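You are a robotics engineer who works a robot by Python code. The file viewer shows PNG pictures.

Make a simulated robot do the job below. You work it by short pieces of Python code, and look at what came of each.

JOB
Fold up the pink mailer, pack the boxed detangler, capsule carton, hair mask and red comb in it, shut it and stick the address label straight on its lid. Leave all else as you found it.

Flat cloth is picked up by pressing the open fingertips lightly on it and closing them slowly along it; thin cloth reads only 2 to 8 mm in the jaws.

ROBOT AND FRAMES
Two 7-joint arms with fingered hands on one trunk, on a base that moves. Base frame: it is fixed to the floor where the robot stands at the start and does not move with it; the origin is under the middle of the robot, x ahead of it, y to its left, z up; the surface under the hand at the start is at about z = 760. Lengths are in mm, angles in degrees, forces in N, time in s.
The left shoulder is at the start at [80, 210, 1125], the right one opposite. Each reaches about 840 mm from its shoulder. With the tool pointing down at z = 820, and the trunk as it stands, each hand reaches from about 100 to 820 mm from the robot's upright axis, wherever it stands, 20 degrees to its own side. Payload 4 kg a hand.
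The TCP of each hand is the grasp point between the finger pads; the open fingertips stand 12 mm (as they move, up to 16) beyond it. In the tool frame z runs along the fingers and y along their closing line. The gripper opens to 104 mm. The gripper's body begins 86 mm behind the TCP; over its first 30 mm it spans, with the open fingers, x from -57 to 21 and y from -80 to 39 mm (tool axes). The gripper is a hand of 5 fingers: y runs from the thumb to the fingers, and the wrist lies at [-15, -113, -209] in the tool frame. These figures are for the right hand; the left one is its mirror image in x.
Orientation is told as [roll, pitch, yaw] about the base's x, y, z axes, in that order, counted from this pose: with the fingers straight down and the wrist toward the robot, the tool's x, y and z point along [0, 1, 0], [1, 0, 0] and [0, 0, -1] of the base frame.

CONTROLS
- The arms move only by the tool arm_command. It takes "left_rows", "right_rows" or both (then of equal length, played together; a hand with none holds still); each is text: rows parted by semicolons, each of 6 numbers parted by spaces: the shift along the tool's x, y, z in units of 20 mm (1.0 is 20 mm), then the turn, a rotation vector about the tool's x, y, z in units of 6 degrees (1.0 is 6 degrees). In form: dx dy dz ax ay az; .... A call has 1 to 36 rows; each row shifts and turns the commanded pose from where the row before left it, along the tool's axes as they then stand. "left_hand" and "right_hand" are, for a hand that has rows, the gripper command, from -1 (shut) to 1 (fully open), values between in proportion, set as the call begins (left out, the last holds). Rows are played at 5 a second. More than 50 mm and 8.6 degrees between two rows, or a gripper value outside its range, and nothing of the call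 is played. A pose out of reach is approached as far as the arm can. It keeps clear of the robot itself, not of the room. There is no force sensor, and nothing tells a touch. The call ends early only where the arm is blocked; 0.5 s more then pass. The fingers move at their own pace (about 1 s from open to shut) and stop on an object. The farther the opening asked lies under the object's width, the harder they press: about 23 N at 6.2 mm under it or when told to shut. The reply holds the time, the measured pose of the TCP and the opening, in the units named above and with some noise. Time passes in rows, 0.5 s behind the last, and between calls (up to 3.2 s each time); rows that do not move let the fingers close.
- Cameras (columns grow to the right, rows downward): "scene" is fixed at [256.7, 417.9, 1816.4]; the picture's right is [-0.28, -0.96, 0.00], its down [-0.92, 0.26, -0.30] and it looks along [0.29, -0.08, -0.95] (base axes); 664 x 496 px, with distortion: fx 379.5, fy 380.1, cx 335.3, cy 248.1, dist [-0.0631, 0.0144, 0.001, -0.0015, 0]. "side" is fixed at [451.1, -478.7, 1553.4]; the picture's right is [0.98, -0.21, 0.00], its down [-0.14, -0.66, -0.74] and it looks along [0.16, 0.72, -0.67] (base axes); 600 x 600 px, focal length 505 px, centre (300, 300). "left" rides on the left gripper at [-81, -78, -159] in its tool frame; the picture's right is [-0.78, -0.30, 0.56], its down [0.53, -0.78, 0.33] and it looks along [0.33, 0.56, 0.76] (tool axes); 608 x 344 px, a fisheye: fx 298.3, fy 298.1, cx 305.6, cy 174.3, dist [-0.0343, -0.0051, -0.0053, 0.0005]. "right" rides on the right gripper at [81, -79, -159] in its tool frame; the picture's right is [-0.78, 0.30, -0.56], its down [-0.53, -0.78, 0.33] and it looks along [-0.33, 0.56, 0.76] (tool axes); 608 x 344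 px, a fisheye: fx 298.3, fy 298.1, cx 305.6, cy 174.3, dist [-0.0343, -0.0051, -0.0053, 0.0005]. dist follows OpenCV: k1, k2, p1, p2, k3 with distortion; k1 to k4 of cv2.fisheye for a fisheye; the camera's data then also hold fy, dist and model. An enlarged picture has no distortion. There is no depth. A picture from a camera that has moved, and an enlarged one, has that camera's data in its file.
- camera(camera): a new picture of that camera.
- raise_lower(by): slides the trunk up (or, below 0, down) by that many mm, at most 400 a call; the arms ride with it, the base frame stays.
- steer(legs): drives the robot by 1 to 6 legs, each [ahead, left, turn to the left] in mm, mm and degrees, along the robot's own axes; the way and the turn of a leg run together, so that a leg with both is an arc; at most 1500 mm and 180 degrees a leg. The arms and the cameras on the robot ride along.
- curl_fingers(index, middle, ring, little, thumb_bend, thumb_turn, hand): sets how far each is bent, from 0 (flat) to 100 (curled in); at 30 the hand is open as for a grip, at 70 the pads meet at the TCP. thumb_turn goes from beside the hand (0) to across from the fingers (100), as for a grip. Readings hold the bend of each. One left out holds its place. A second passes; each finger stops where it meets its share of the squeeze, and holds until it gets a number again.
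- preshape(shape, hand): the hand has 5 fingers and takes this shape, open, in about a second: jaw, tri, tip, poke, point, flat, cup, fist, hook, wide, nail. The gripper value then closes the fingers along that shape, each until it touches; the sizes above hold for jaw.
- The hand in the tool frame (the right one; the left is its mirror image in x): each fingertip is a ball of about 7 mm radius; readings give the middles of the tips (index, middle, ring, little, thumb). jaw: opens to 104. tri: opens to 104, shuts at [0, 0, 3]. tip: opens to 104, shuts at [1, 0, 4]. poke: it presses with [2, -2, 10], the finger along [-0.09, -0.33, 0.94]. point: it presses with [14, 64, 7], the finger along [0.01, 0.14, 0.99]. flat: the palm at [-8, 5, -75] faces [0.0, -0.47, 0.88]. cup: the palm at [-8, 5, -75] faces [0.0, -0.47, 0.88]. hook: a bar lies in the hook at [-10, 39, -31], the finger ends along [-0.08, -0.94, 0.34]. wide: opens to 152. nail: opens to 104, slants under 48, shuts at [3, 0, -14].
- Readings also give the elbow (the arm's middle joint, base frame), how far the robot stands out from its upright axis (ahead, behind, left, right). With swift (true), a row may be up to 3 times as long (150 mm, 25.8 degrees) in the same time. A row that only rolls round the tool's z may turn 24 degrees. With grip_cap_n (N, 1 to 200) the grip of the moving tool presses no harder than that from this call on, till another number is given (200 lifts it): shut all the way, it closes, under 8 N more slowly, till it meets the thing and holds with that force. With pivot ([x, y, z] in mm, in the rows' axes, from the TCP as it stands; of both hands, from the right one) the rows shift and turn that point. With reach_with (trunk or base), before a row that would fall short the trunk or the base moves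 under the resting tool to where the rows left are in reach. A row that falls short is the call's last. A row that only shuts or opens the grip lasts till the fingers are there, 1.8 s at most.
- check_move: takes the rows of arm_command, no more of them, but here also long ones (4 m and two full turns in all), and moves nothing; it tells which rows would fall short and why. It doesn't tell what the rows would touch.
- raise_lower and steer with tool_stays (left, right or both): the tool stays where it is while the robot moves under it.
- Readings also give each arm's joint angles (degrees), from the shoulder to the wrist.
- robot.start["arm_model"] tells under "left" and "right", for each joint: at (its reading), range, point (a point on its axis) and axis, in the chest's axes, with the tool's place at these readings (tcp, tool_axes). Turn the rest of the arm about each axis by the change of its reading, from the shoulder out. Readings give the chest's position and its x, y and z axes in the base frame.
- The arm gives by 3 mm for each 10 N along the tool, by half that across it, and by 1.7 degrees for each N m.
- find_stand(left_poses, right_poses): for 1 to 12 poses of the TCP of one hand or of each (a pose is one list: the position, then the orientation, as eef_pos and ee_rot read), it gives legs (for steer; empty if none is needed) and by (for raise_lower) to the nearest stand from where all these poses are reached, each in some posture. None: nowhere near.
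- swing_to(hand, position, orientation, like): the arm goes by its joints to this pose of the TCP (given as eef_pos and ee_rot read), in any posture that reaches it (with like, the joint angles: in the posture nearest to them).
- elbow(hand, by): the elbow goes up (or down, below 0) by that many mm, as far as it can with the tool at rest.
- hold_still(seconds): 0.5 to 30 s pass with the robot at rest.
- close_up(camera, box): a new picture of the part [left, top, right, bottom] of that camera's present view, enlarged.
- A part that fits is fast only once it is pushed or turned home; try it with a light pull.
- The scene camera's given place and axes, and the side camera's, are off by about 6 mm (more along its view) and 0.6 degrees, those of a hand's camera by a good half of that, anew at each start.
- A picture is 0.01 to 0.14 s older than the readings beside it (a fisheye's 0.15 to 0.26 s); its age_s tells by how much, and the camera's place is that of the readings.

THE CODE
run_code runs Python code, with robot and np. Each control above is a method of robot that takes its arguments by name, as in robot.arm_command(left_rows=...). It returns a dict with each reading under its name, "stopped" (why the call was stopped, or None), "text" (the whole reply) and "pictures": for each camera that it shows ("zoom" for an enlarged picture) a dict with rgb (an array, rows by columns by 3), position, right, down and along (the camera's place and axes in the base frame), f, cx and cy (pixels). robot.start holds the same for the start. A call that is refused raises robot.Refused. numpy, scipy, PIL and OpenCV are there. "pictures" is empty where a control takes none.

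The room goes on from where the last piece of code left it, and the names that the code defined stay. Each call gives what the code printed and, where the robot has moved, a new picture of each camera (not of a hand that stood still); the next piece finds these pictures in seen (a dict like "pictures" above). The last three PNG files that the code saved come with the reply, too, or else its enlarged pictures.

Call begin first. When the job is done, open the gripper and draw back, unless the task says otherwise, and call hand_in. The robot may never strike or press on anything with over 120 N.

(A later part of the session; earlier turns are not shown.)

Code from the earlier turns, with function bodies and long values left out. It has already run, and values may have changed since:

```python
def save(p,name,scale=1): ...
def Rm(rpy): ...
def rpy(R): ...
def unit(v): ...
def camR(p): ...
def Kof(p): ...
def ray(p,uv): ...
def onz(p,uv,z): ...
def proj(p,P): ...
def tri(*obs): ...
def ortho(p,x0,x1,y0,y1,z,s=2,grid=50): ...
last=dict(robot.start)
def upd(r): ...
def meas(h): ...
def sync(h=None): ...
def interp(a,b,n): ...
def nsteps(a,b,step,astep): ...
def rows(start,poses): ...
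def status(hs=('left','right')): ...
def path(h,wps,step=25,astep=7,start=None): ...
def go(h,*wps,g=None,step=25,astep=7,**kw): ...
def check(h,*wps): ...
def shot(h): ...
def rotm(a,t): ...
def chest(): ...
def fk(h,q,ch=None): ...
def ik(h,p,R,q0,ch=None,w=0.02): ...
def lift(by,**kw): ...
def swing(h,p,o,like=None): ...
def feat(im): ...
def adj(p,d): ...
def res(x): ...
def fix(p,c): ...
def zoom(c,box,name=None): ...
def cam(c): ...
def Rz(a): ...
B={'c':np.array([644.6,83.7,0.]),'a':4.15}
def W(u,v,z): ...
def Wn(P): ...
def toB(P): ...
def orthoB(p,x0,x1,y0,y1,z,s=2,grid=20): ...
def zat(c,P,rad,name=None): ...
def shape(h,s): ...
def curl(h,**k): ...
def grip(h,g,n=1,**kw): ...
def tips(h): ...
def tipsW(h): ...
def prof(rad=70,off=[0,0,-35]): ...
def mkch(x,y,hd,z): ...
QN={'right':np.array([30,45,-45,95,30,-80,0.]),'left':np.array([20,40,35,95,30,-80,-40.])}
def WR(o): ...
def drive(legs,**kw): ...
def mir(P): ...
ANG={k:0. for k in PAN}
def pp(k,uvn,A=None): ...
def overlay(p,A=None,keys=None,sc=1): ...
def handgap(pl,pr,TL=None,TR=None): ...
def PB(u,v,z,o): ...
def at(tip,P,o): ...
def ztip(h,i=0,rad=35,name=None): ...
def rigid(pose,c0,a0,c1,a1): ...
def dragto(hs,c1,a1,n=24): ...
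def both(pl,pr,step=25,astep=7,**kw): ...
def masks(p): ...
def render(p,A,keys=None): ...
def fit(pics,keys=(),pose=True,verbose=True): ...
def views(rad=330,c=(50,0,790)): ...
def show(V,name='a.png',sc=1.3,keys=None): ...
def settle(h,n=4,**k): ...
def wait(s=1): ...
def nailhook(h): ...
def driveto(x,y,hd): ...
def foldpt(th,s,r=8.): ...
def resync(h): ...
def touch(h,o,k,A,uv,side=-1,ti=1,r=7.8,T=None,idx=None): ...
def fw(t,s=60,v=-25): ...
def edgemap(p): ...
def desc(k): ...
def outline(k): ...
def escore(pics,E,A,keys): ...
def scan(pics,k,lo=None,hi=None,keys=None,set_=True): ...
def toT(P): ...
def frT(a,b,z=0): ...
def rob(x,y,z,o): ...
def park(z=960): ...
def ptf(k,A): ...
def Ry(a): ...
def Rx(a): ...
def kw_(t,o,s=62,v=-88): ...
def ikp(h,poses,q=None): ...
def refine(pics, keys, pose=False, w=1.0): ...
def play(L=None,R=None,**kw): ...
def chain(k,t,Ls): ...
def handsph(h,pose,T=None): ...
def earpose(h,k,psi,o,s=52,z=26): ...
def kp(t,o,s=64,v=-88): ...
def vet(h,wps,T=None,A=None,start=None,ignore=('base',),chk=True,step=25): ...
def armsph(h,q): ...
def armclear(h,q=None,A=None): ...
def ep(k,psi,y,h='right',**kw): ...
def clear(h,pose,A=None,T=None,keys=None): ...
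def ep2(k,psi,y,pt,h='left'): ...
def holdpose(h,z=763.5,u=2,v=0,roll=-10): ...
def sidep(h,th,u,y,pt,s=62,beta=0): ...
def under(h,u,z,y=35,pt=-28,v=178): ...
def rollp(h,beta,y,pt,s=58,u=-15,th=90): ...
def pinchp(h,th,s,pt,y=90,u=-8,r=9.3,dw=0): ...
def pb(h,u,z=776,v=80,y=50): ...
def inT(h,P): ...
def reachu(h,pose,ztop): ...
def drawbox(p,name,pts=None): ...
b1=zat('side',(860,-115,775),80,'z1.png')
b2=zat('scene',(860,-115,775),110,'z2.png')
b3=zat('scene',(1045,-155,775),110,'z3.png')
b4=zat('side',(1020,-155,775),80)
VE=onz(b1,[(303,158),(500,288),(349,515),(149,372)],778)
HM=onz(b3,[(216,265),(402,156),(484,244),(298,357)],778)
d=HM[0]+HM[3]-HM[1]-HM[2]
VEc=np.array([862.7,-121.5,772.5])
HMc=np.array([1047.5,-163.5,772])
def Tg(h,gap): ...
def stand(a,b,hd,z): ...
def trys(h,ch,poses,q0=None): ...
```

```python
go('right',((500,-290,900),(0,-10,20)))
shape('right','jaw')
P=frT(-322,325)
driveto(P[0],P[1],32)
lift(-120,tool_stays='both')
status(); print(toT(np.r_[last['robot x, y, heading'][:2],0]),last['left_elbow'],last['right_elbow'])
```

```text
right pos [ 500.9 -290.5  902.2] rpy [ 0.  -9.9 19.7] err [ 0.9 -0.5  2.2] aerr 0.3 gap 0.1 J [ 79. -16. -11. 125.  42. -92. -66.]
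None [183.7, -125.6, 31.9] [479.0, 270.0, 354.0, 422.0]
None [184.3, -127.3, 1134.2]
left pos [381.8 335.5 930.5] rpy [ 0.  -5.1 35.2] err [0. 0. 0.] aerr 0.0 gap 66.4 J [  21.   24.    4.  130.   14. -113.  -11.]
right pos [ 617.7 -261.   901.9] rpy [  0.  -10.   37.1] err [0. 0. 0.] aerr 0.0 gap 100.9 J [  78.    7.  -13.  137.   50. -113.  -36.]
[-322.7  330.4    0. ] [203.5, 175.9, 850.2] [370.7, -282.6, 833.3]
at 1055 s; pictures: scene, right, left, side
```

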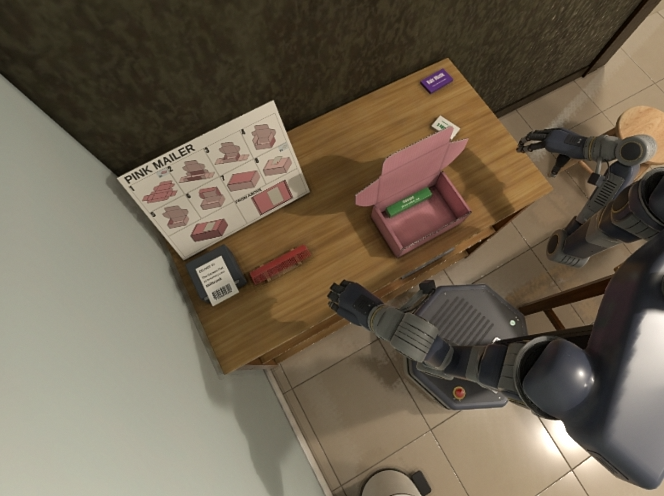

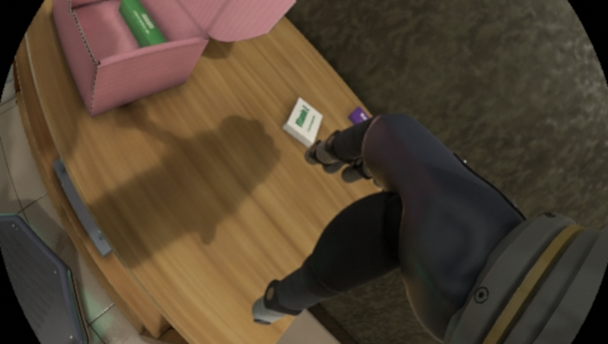

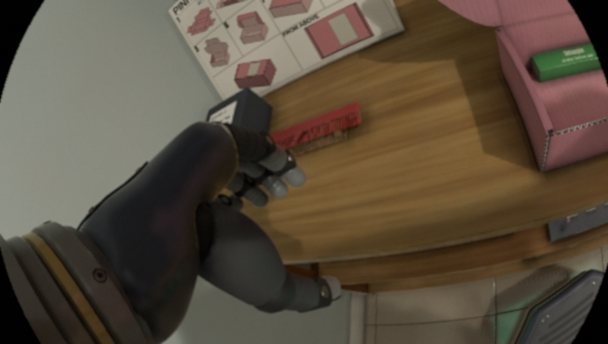

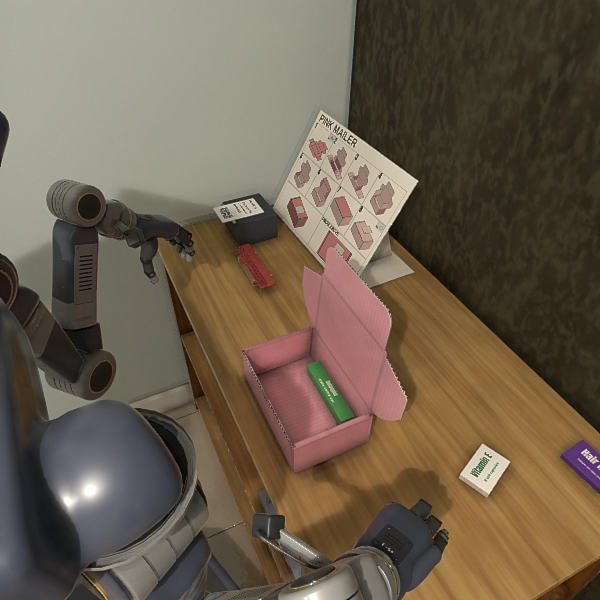

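```python
def armvet(h,wps,step=30):
    q=np.array(last[h+'_joint angles']);worst={};mx=0;zmin=1e9
    for p,R in path(h,wps,step=step):
        q,e=ik(h,p,R,q);mx=max(mx,e)
        for k,v in armclear(h,q).items(): worst[k]=min(v,worst.get(k,99))
        c,r=armsph(h,q);m=np.array([toT(x)[0] for x in c])>-r
        if m.any():zmin=min(zmin,(c[m,2]-r[m]).min())
    print('arm',worst,'ikerr',round(mx,1),'lowest over table',round(zmin),'q',q.round())
w1=[((760,-220,860),(0,-5,20)),(VEc+[0,0,55],(0,0,-54.8)),(VEc,(0,0,-54.8))]
armvet('right',w1);vet('right',w1)
w2=[((760,-200,860),(0,-5,35)),(VEc+[0,0,55],(0,0,35.2)),(VEc,(0,0,35.2))]
armvet('right',w2);vet('right',w2)
w3=w2+[(VEc+[0,0,30],(0,0,35.2)),((760,-230,800),(0,0,85)),((760,-230,772),(0,0,85)),((760,-230,820),(0,0,85)),((760,-230,820),(0,0,-5)),((760,-230,772),(0,0,-5))]
armvet('right',w3);vet('right',w3)
```

```text
arm {'WR': -18, 'T': 36, 'lid': 32} ikerr 0.0 lowest over table 813 q [ 16.  45. -25.  58. -20. -99.  86.]
right 21 rows {'table': (1.4, 20, None)} hands 422
every row is in reach
arm {} ikerr 0.0 lowest over table 824 q [ 42.  35. -30.  76.  27. -71. -15.]
right 16 rows {'table': (1.4, 15, None)} hands 431
every row is in reach
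arm {} ikerr 0.0 lowest over table 823 q [ 53.   9. -30. 107.  -5. -79.  15.]
right 45 rows {'table': (0.9, 27, None)} hands 431
every row is in reach
at 1055 s; pictures: scene, side
```

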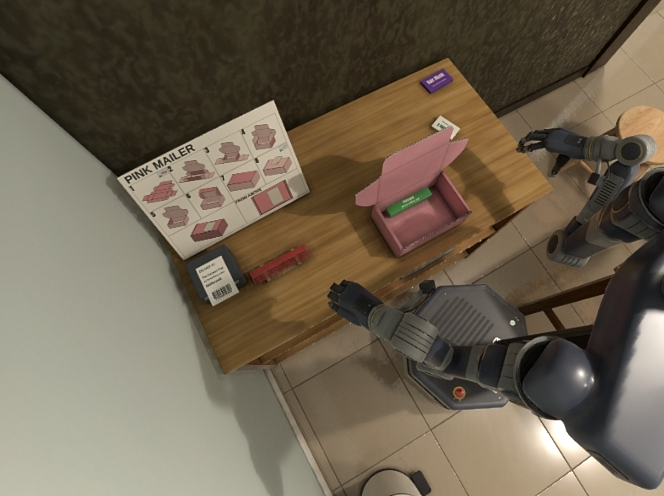

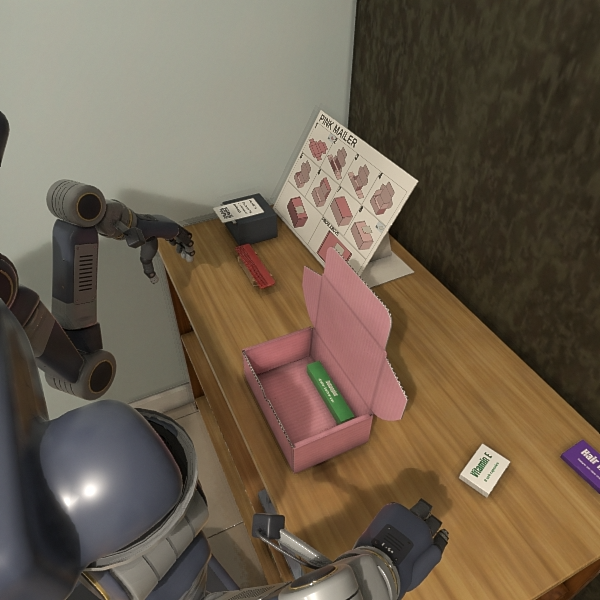

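```python
Rg=Rm((0,0,35.2)); G=VEc+Rg@[4,0,0]
go('right',((760,-200,860),(0,-5,35)),(G+[0,0,35],Rg),g=1)
p=zoom('right',[170,90,410,330],'z1.png')
z=zat('side',VEc,100,'z2.png')
print(tipsW('right'))
```

```text
right pos [ 861.8 -117.2  804.7] rpy [ 0.2 -0.2 35.3] err [ 1.4  1.  -2.8] aerr 0.3 gap 100.9 J [ 41.  38. -30.  79.  28. -76. -13.]
[[ 903.8  -79.5  800.9]
 [ 915.9  -92.2  800.8]
 [ 926.6 -105.1  804.2]
 [ 933.2 -119.2  823.3]
 [ 812.  -151.9  802.5]]
at 1058 s; pictures: scene, right, side, z1.png, z2.png
```

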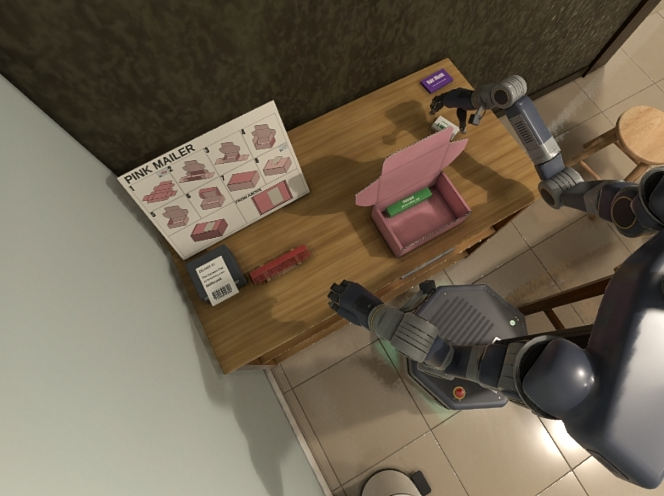

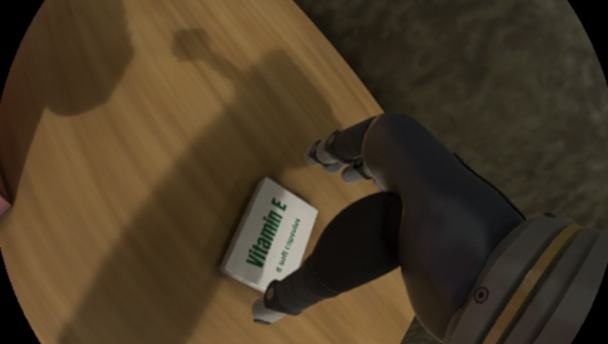

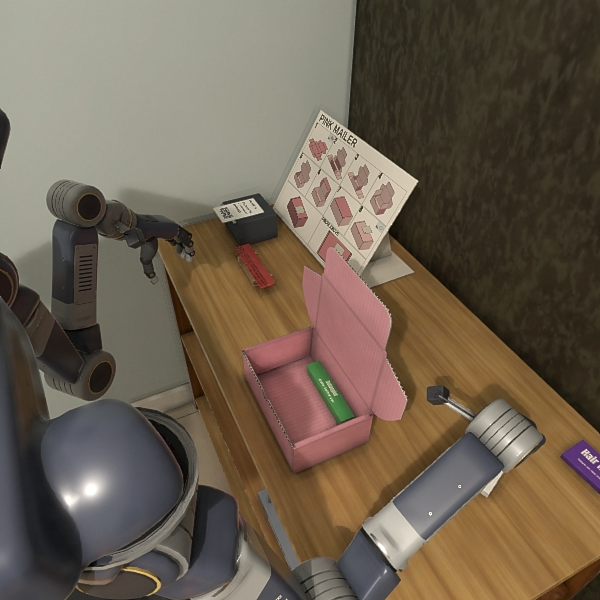

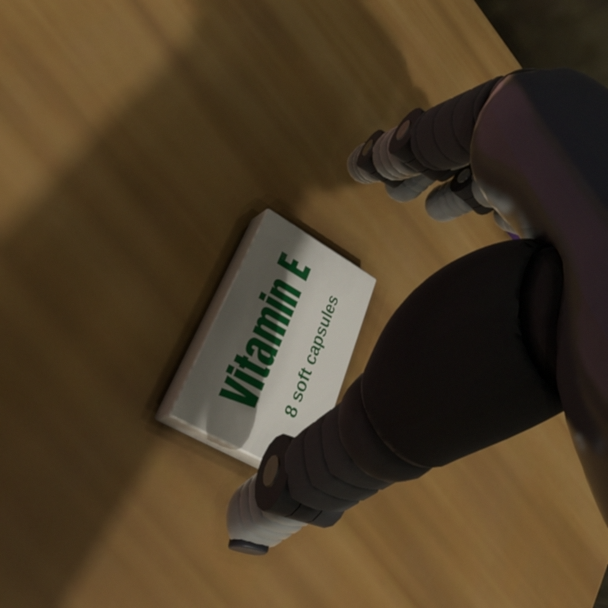

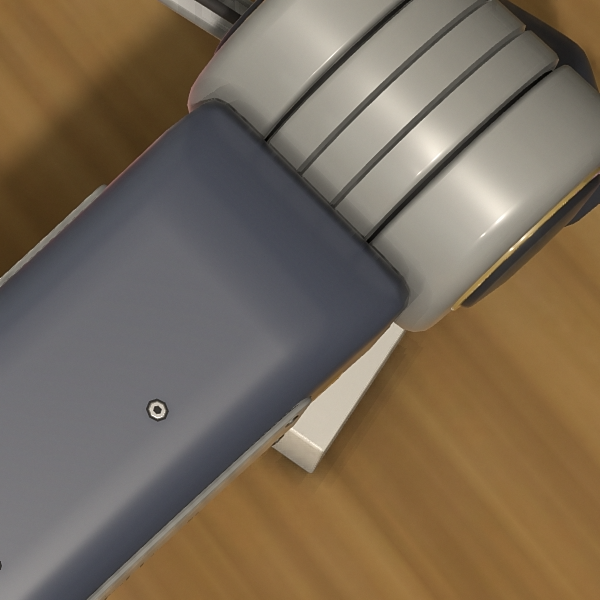

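```python
print(onz(p,[(268,208),(377,281),(168,415)],772.5))
go('right',(G+[0,0,2.5],Rg,8))
print(tipsW('right'))
grip('right',-1,n=4,grip_cap_n=10)
status(['right']);print(tips('right'))
go('right',(G+[0,0,25],Rg,6))
p=zoom('right',[170,90,410,330],'z1.png')
```

```text
[[ 877.6  -77.7  772.5]
 [ 907.2 -121.1  772.5]
 [ 813.4 -122.5  772.5]]
right pos [ 860.2 -118.7  774.7] rpy [ 0.2 -0.2 35.3] err [-0.2 -0.5 -0.3] aerr 0.3 gap 100.9 J [ 42.  35. -30.  77.  27. -71. -15.]
[[ 902.2  -81.   770.9]
 [ 914.3  -93.7  770.8]
 [ 925.  -106.6  774.2]
 [ 931.6 -120.7  793.3]
 [ 810.4 -153.4  772.5]]
right pos [ 860.2 -118.6  774.8] rpy [ 0.2 -0.2 35.3] err [-0.2 -0.4 -0.2] aerr 0.3 gap 79.8 J [ 42.  35. -30.  77.  27. -71. -15.]
[[  6.6  46.7   6.1]
 [-11.3  44.5   4.4]
 [-27.8  43.7   0.7]
 [-42.2  51.2 -16.9]
 [  0.2 -43.1   3.9]]
right pos [ 861.3 -119.6  796.5] rpy [ 0.2 -0.2 35.3] err [ 0.9 -1.4 -1. ] aerr 0.3 gap 76.8 J [ 42.  37. -29.  79.  27. -74. -14.]
at 1064 s; pictures: scene, right, side, z1.png
```

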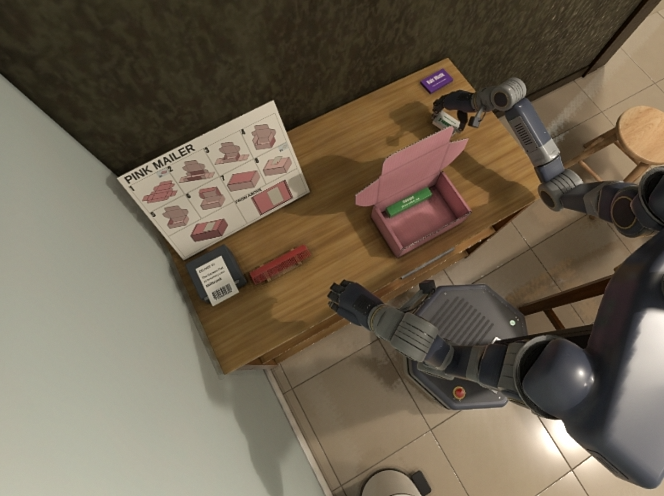

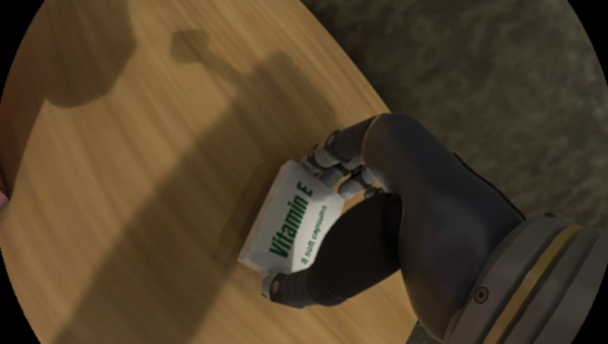

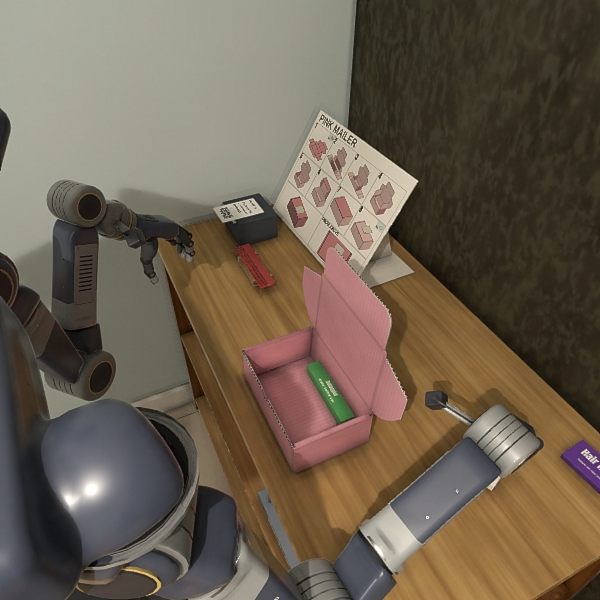

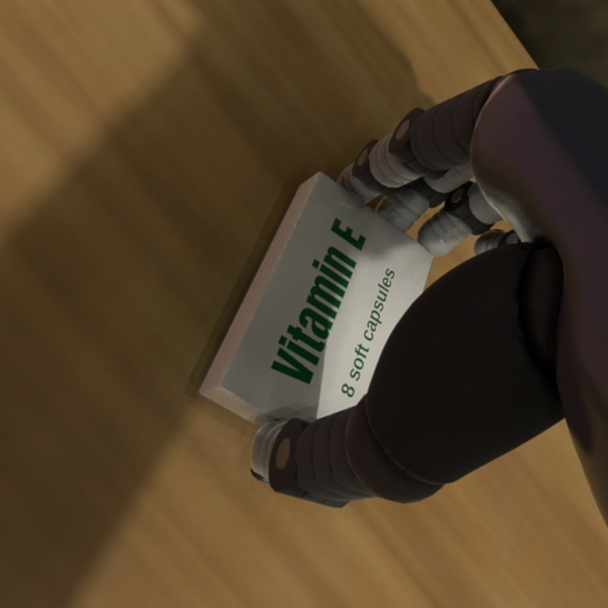

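```python
print(onz(p,[(321,171),(218,388)],794.5),tips('right'))
go('right',((770,-215,797),(0,0,85),15),((770,-215,776),(0,0,85),5))
grip('right',1,n=3)
go('right',((770,-215,815),(0,0,85),12),((774,-215,815),(0,0,-5)))
p=zoom('right',[170,90,410,330],'z1.png')
z=zat('scene',(770,-215,772),100,'z2.png')
```

```text
[[ 882.   -78.9  794.5]
 [ 817.4 -121.8  794.5]] [[  6.6  46.7   6.1]
 [-11.1  44.3   3.6]
 [-27.8  43.7   0.7]
 [-42.4  43.7 -13.2]
 [ -1.1 -43.9   3.2]]
right pos [ 769.5 -216.5  775.3] rpy [-0.1 -0.1 85. ] err [-0.5 -1.5 -0.7] aerr 0.1 gap 75.4 J [ 61.  35. -31.  77.  55. -99. -74.]
right pos [ 775.2 -217.   814.5] rpy [ 0.  -0.1 -5.2] err [ 1.2 -2.  -0.5] aerr 0.2 gap 103.2 J [ 49.  18. -30. 108.  -3. -88.  19.]
at 1073 s; pictures: scene, right, side, z1.png, z2.png
```

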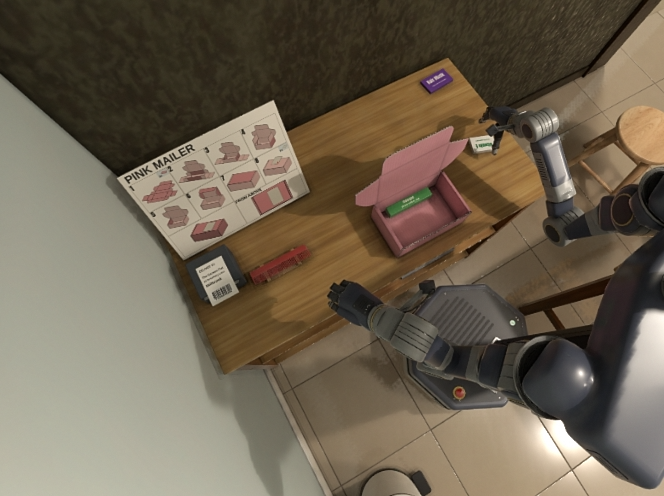

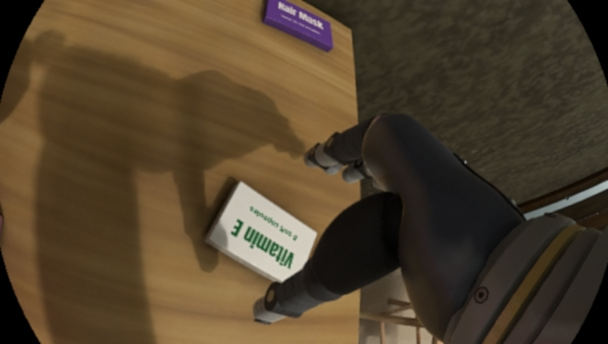

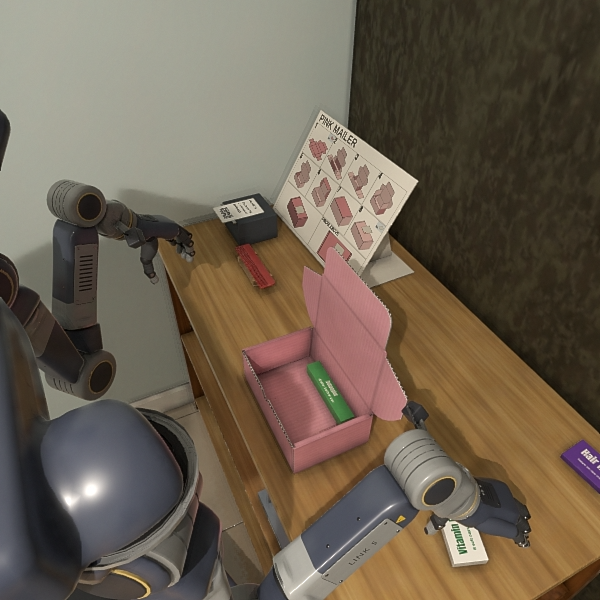

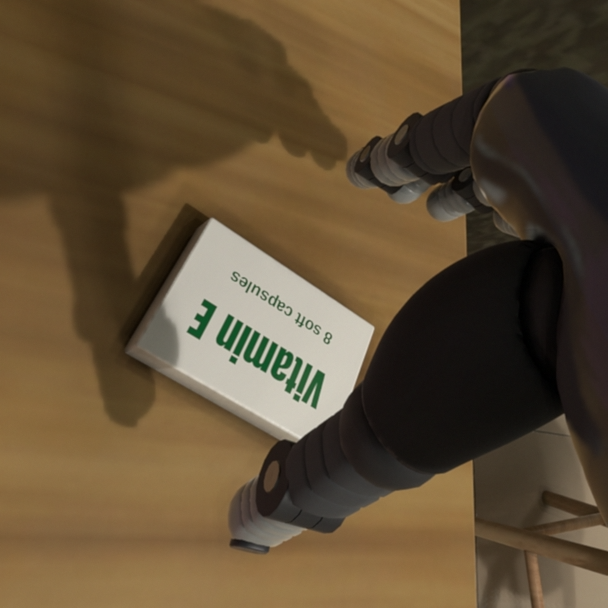

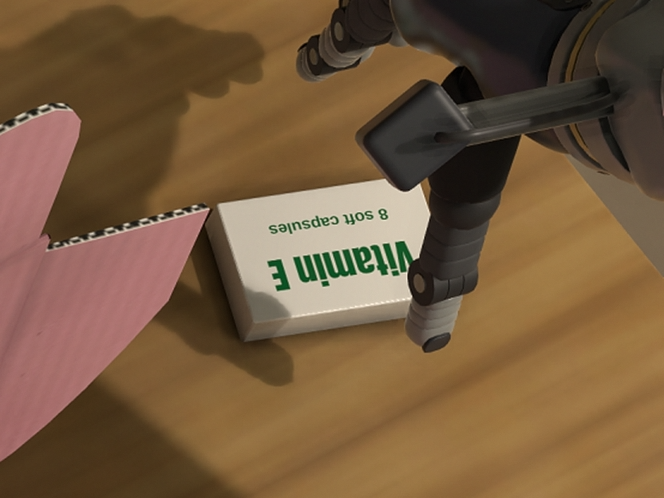

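```python
C=onz(p,[(211,217),(374,328),(134,344)],772.5);print(C)
c=(C[1]+C[2])/2; d=C[0]-C[1]; ya=np.degrees(np.arctan2(d[1],d[0]))-90;print(c,ya)
Rg=Rm((0,0,ya));G=c+Rg@[3,0,0];G[2]=775
w=[(G+[0,0,30],Rg),(G,Rg,8)]
vet('right',w,chk=False)
go('right',*w,g=0.5)
grip('right',-1,n=5,grip_cap_n=10)
print(tips('right'))
go('right',(G+[0,0,22],Rg,6))
p=zoom('right',[170,90,410,330],'z1.png')
wB=[((700,-240,830),(0,0,10)),((590,-190,865),(0,0,12.8)),PB(-10,-100,868,(0,0,0)),PB(-4,48,865,(0,0,0)),PB(-4,48,800,(0,0,0))+(15,),PB(-4,48,777,(0,0,0))+(6,)]
vet('right',wB);armvet('right',wB)
```

```text
[[ 805.2 -182.2  772.5]
 [ 794.4 -259.2  772.5]
 [ 754.3 -174.8  772.5]]
[ 774.3 -217.   772.5] -7.960727526879182
right 5 rows {'table': (3.6, 4, None)} hands 444
right pos [ 775.  -212.9  775.2] rpy [-0.1 -0.1 -7.7] err [0.2 1.1 0.2] aerr 0.3 gap 76.4 J [ 48.  13. -30. 104.  -7. -81.  22.]
[[  6.1  28.4   3.9]
 [-10.5  28.1   4. ]
 [-28.3  28.5  -0.2]
 [-43.2  24.  -11.7]
 [  0.2 -33.6   3.4]]
right pos [ 773.9 -215.2  796.8] rpy [ 0.   0.  -7.7] err [-0.9 -1.2 -0.2] aerr 0.3 gap 40.5 J [ 48.  16. -30. 106.  -6. -86.  22.]
right 32 rows {'table': (5.7, 31, None)} hands 86
right hand would fall short: row 10 (row 10: the arm would meet the robot's body; short by 8.0 mm and 0.0 degrees; another posture of the arm reaches the last pose; with reach_with the robot looks for a place from which the rows are in reach)
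arm {} ikerr 1.4 lowest over table 816 q [-16.  25. -34.  91. -20. -97.  63.]
at 1078 s; pictures: scene, right, side, z1.png
```

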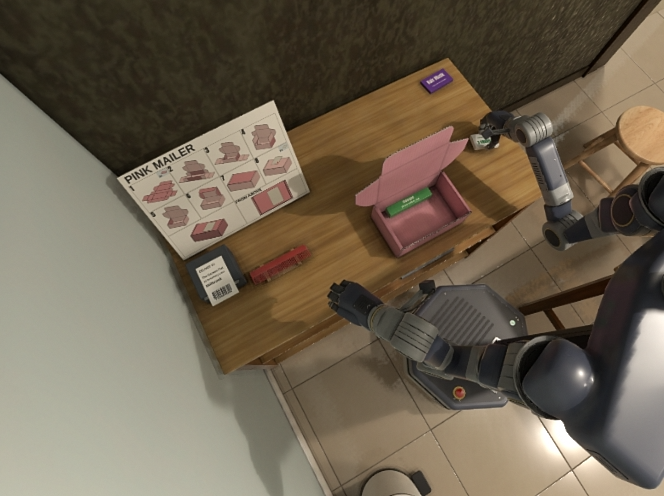

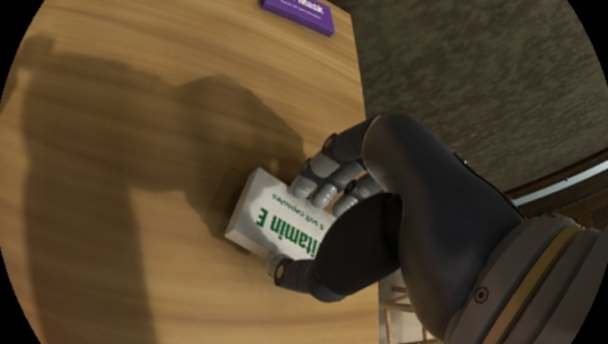

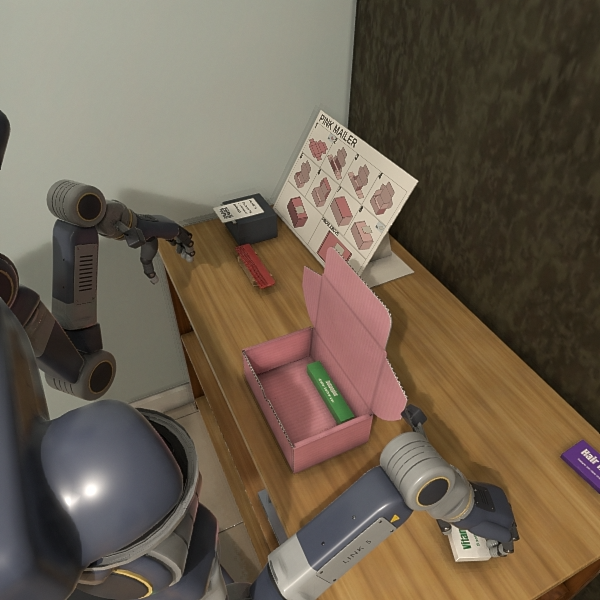

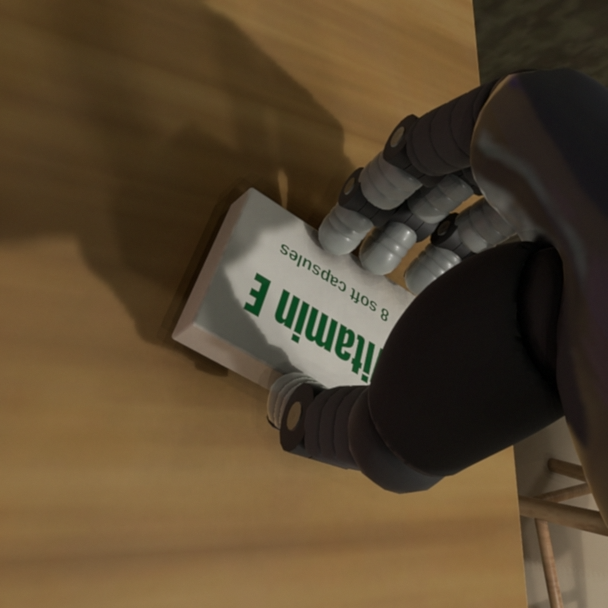

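```python
z=zat('side',(774,-215,785),80,'z1.png'); z2=zat('scene',(774,-215,785),80,'z2.png'); print(tips('right'))
```

```text
[[  5.7  25.1   4.3]
 [-10.5  28.1   4. ]
 [-28.3  26.7  -1.2]
 [-43.5  22.3 -11.7]
 [  0.3 -29.7   3. ]]
at 1078 s; pictures: z1.png, z2.png
```

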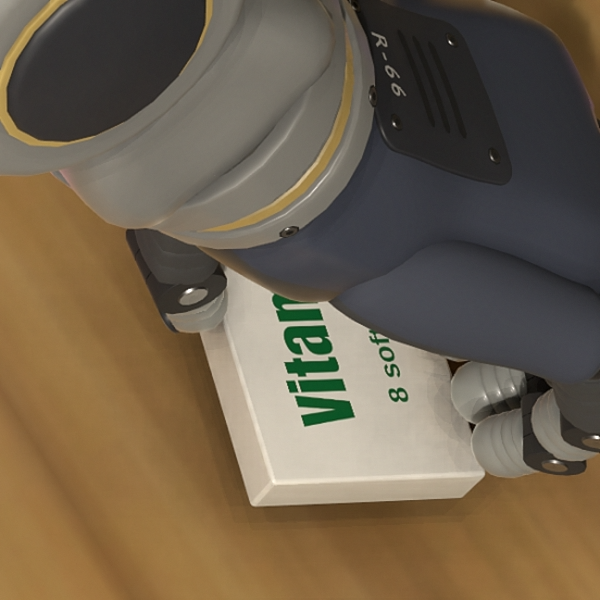

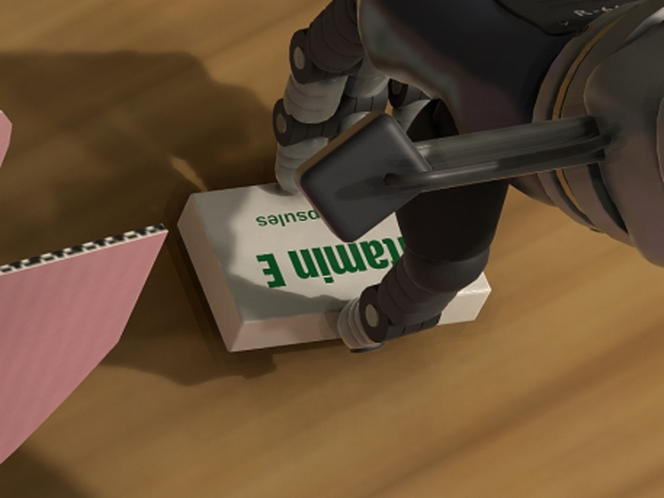

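```python
for o in [((p,(250,187)),(z2,(193,194))),((p,(193,323)),(z2,(246,322))),((p,(173,338)),(z2,(229,352))),((z,(273,481)),(z2,(491,288))),((z,(252,507)),(z2,(474,320)))]: print(tri(*o))
go('right',(G+[0,0,6],Rg,4))
grip('right',-0.1,n=2);grip('right',0.5,n=2)
go('right',(G+[0,0,30],Rg,10))
p=zoom('right',[170,90,410,330],'z1.png')
```

```text
(array([ 802. , -178. ,  792.3]), [0.1, 0.1])
(array([ 754.4, -173.6,  796.9]), [0.5, 0.5])
(array([ 753.5, -174.1,  781. ]), [0.1, 0.1])
(array([ 746.5, -251.7,  792.9]), [0.2, 0.2])
(array([ 744.6, -251.6,  778.6]), [0.4, 0.4])
right pos [ 776.  -215.6  785. ] rpy [-0.1 -0.6 -8.1] err [ 1.2 -1.6  4. ] aerr 0.6 gap 40.5 J [ 48.  14. -30. 105.  -7. -82.  22.]
right pos [ 775.2 -214.9  804. ] rpy [ 0.   0.  -8.1] err [ 0.4 -0.9 -1. ] aerr 0.1 gap 76.8 J [ 49.  17. -32. 107.  -5. -87.  23.]
at 1082 s; pictures: scene, right, side, z1.png
```

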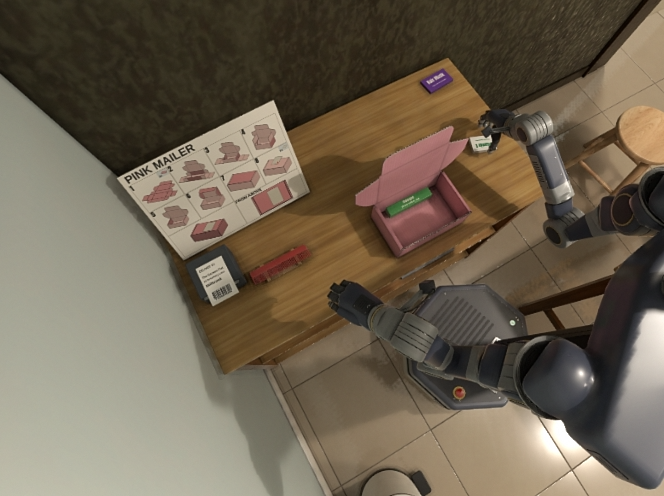

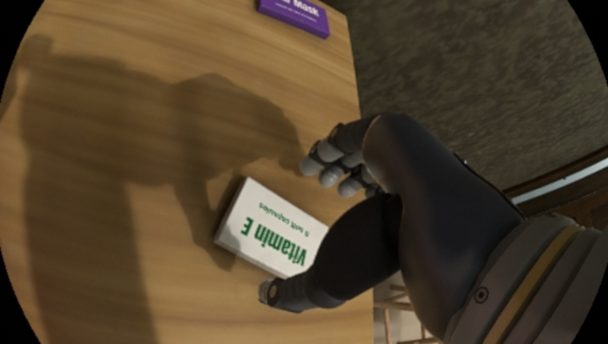

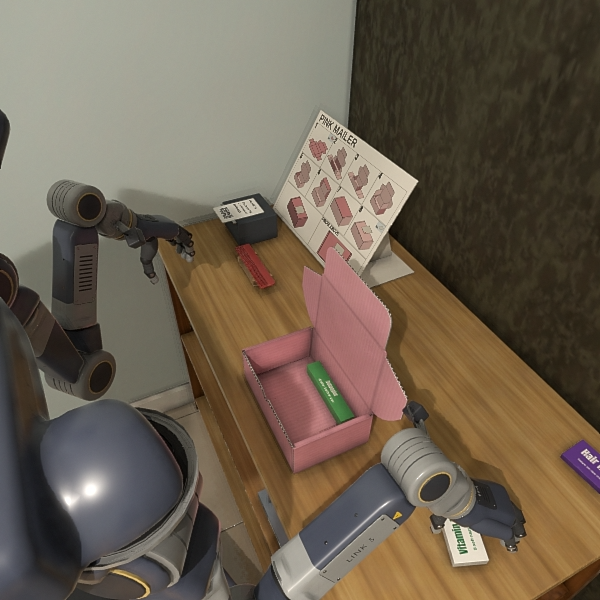

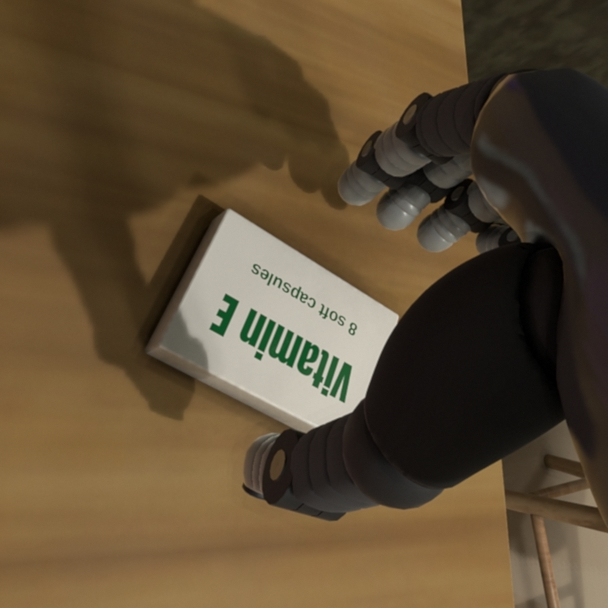

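```python
C=onz(p,[(228,208),(399,315),(155,343)],774);print(C)
c=(C[1]+C[2])/2; d=C[0]-C[1]; ya=np.degrees(np.arctan2(d[1],d[0]))-90;print(c,ya)
Rg=Rz(ya)@Rm((3,0,0));G=c+Rz(ya)@[0,3,0];G[2]=772
go('right',(G+[0,0,10],Rg),(G,Rg,4))
print(tipsW('right'))
grip('right',-1,n=5,grip_cap_n=10)
print(tips('right'));status(['right'])
go('right',(G+[0,0,20],Rg,5))
print(tips('right'))
p=zoom('right',[170,90,410,330],'z1.png');z=zat('side',(774,-215,785),80,'z2.png')
```

```text
[[ 806.  -180.3  774. ]
 [ 795.7 -257.9  774. ]
 [ 755.1 -172.4  774. ]]
[ 775.4 -215.1  774. ] -7.550443889064752
right pos [ 776.6 -213.2  772.5] rpy [ 2.9 -0.1 -7.7] err [ 0.8 -1.1  0.5] aerr 0.2 gap 76.7 J [ 51.  12. -31. 104.  -4. -79.  21.]
[[ 823.5 -212.9  769.2]
 [ 820.7 -230.1  768. ]
 [ 819.  -247.   770.5]
 [ 816.7 -261.5  784.2]
 [ 729.9 -207.4  770.1]]
[[  6.1  29.7   3.8]
 [-11.1  29.2   3.5]
 [-28.1  28.2  -0.6]
 [-43.2  26.8 -12.2]
 [ -0.2 -31.6   3. ]]
right pos [ 775.5 -214.1  772.4] rpy [ 2.9  0.  -7.7] err [-0.3 -2.   0.4] aerr 0.2 gap 46.2 J [ 51.  12. -31. 104.  -4. -79.  21.]
right pos [ 777.1 -212.5  792. ] rpy [ 3.   0.1 -7.6] err [ 1.3 -0.4  0. ] aerr 0.1 gap 44.9 J [ 50.  15. -30. 106.  -3. -83.  22.]
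[[  6.1  29.7   3.8]
 [-12.3  29.1   4.2]
 [-28.   27.6  -0.6]
 [-42.8  26.1 -11.1]
 [ -0.1 -32.3   2.7]]
at 1087 s; pictures: scene, right, side, z1.png, z2.png
```

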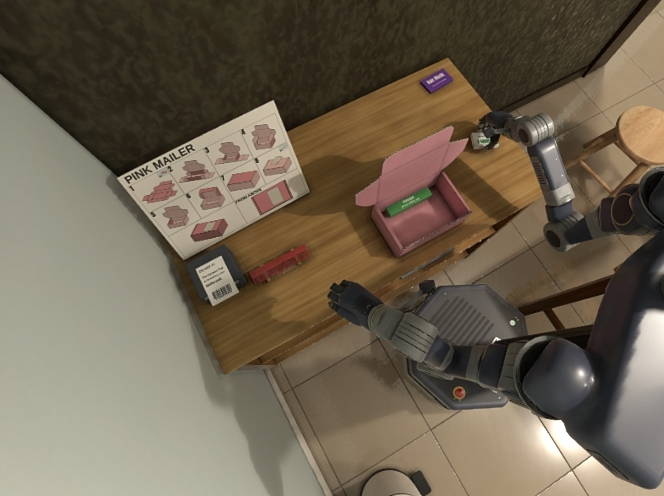

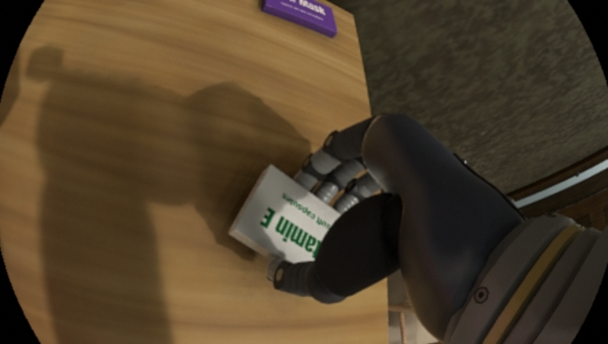

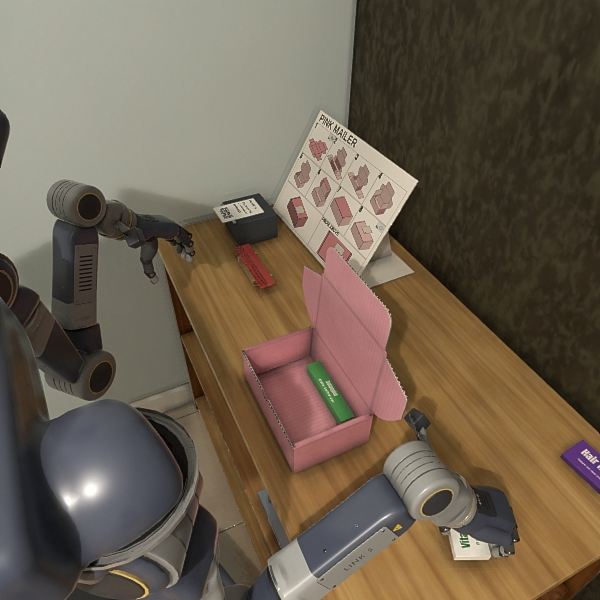

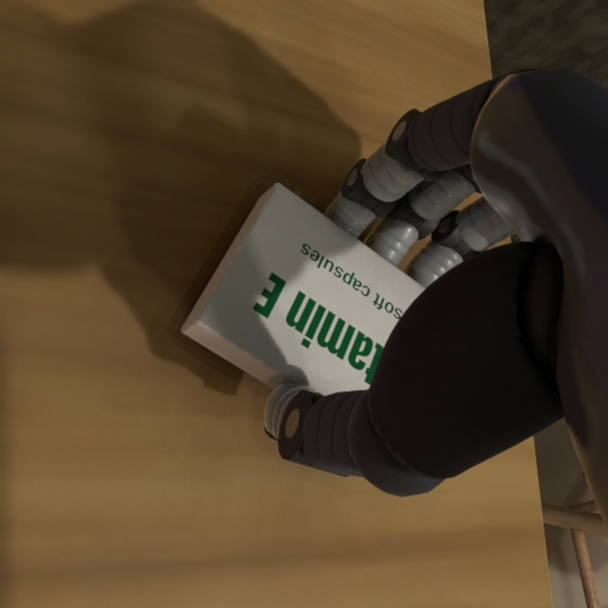

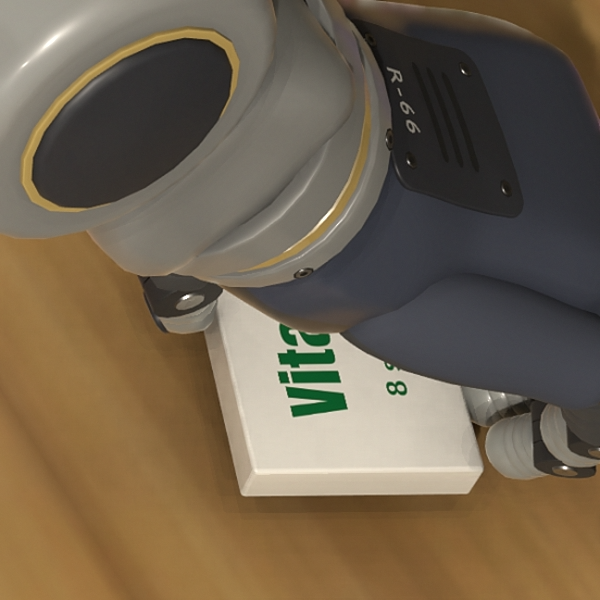

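```python
o0=(3,0,0)
for mid,om in [((620,-180,860),(3,0,30)),((630,-150,862),(3,0,40)),((620,-150,862),(3,0,12.8))]:
    wB=[((720,-235,820),(3,0,15)),(mid,om),PB(0,-70,862,(3,0,10)),PB(-4,48,860,o0),PB(-4,48,800,o0)+(15,),PB(-4,48,774.5,o0)+(5,)]
    vet('right',wB);armvet('right',wB)
```

```text
right 32 rows {'table': (2.7, 31, None), 'SR': (9.7, 14, 42), 'MR': (9.7, 14, 42), 'IR': (11.8, 14, 33)} hands 90
every row is in reach
arm {} ikerr 0.0 lowest over table 809 q [ -3.  27. -51.  93. -13. -96.  70.]
right 32 rows {'table': (2.7, 31, None), 'SR': (9.7, 14, 42), 'MR': (9.7, 14, 42), 'IR': (11.2, 14, 42)} hands 90
every row is in reach
arm {} ikerr 0.0 lowest over table 809 q [ -3.  27. -51.  93. -13. -96.  70.]
right 32 rows {'table': (2.7, 31, None), 'SR': (10.4, 14, 42), 'MR': (10.4, 14, 42), 'IR': (11.8, 14, 69)} hands 90
every row is in reach
arm {} ikerr 0.0 lowest over table 809 q [ -3.  28. -51.  93. -13. -96.  70.]
at 1087 s; pictures: scene, side
```

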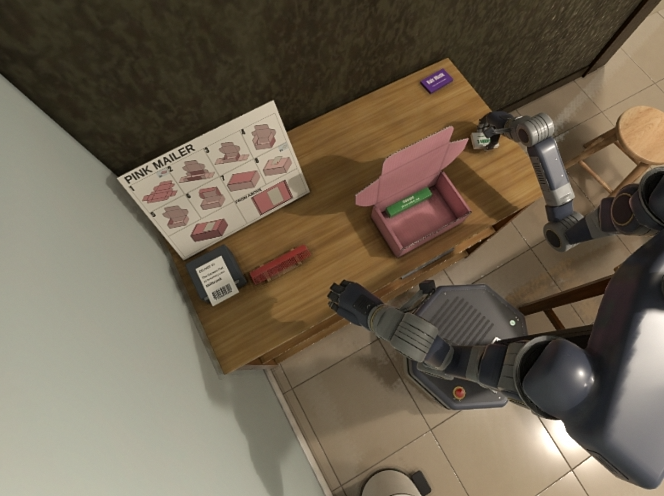

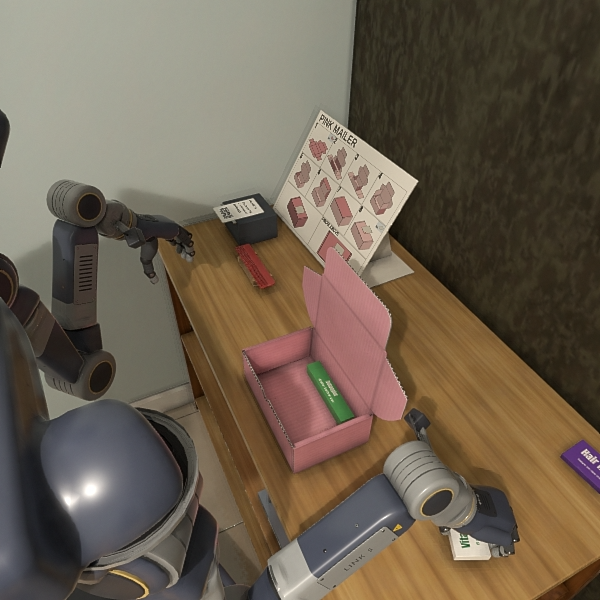

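```python
wB=[((720,-235,820),(3,0,15),20),((620,-160,868),(3,0,25),20),PB(0,-70,868,(3,0,10))+(20,),PB(-4,52,864,o0)+(20,),PB(-4,52,800,o0)+(15,)]
go('right',*wB)
print(tips('right'))
p=zoom('right',[120,60,420,340],'z1.png')
go('right',PB(-4,52,775,o0)+(5,))
grip('right',0.2,n=3)
go('right',PB(-4,52,800,o0)+(8,),PB(-4,40,865,o0))
p=zoom('right',[120,60,420,340],'z2.png')
```

```text
right pos [572.7 120.8 799.1] rpy [ 3.2  0.1 12.8] err [ 1.  -2.1 -0.9] aerr 0.2 gap 44.9 J [  -3.   30.  -51.   96.  -11. -101.   69.]
[[  6.1  29.7   3.8]
 [-12.3  29.1   4.2]
 [-28.   27.6  -0.6]
 [-42.8  26.1 -11.1]
 [ -0.1 -32.3   2.7]]
right pos [573.1 120.7 774.9] rpy [ 3.4 -0.2 12.9] err [ 1.4 -2.2 -0.1] aerr 0.5 gap 44.4 J [ -1.  28. -53.  94. -12. -96.  71.]
right pos [574.1 108.9 863.6] rpy [ 3.1  0.  12.8] err [-0.3 -2.3 -1.4] aerr 0.1 gap 63.3 J [  -4.   37.  -47.  102.   -7. -112.   66.]
at 1099 s; pictures: scene, right, side, z1.png, z2.png
```

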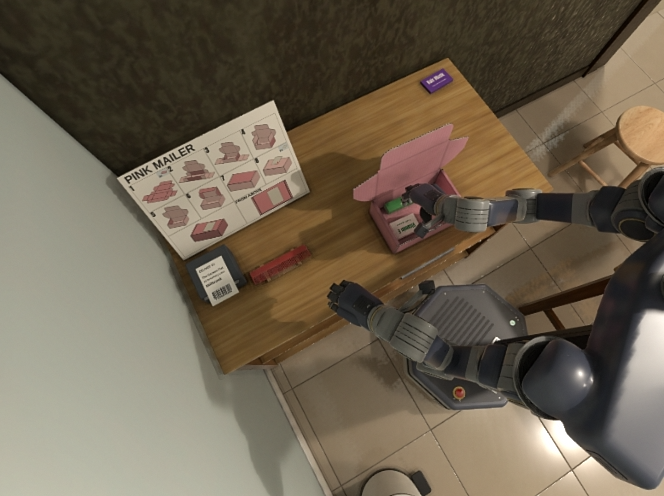

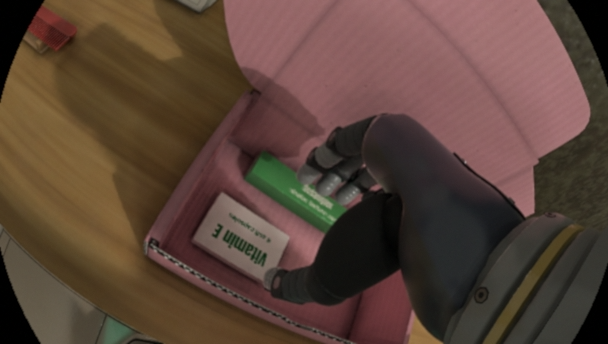

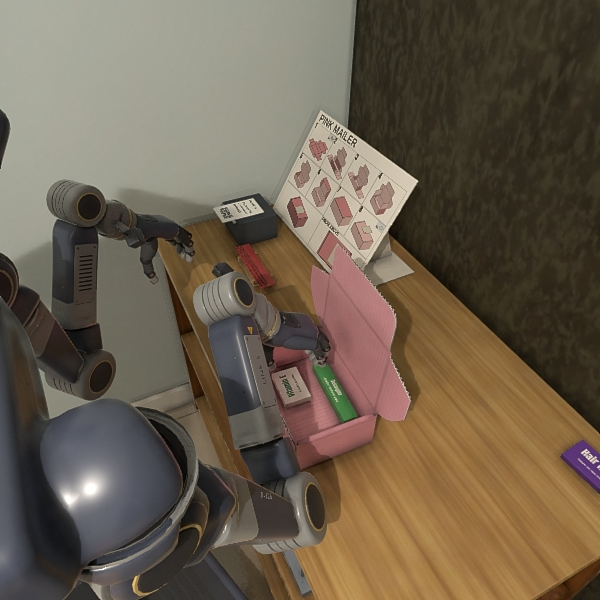

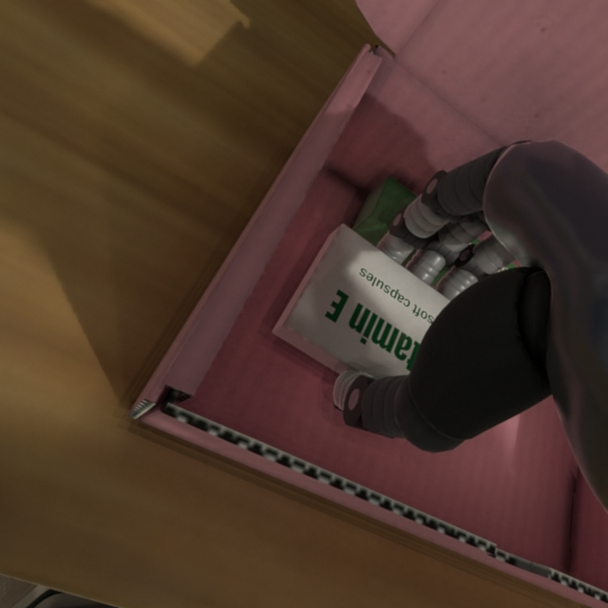

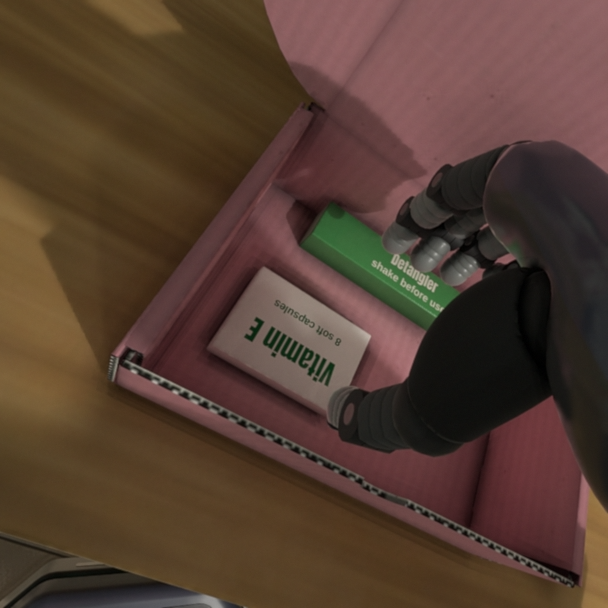

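```python
go('right',PB(0,-70,868,(3,0,10)),((620,-170,868),(3,0,25)),((720,-250,850),(3,-5,20)))
V=views(220);print(B)
refine(V,['lid','K','T','WL','WR'],True);print(B,ANG);show(V,'z1.png')
```

```text
right pos [ 720.2 -249.6  851. ] rpy [ 2.7 -5.1 20.2] err [0.2 0.4 1. ] aerr 0.4 gap 63.3 J [ 66.  12. -24. 120.  26. -93. -18.]
{'c': array([587.2,  73.1,   0. ]), 'a': np.float64(12.8375)}
c [600.3  75.8] a 10.75 {'lid': -2.5, 'K': 87.3, 'T': 1.8, 'WL': 1.3, 'WR': 0.9}
{'c': array([600.3,  75.8,   0. ]), 'a': np.float64(10.7475)} {'base': 0.0, 'F': np.float64(89.10999999999999), 'K': np.float64(87.35), 'lid': np.float64(-2.5199999999999996), 'T': np.float64(1.830000000000001), 'FL': 90, 'KL': 90, 'SL': np.float64(89.63), 'ML': 90, 'IL': 90, 'WL': np.float64(1.33), 'FR': 90, 'KR': 90, 'SR': np.float64(89.15), 'MR': 90, 'IR': 90, 'WR': np.float64(0.9400000000000002), 'pz': 0, 'pp': 0, 'pr': 0}
at 1104 s; pictures: scene, right, side, z1.png
```

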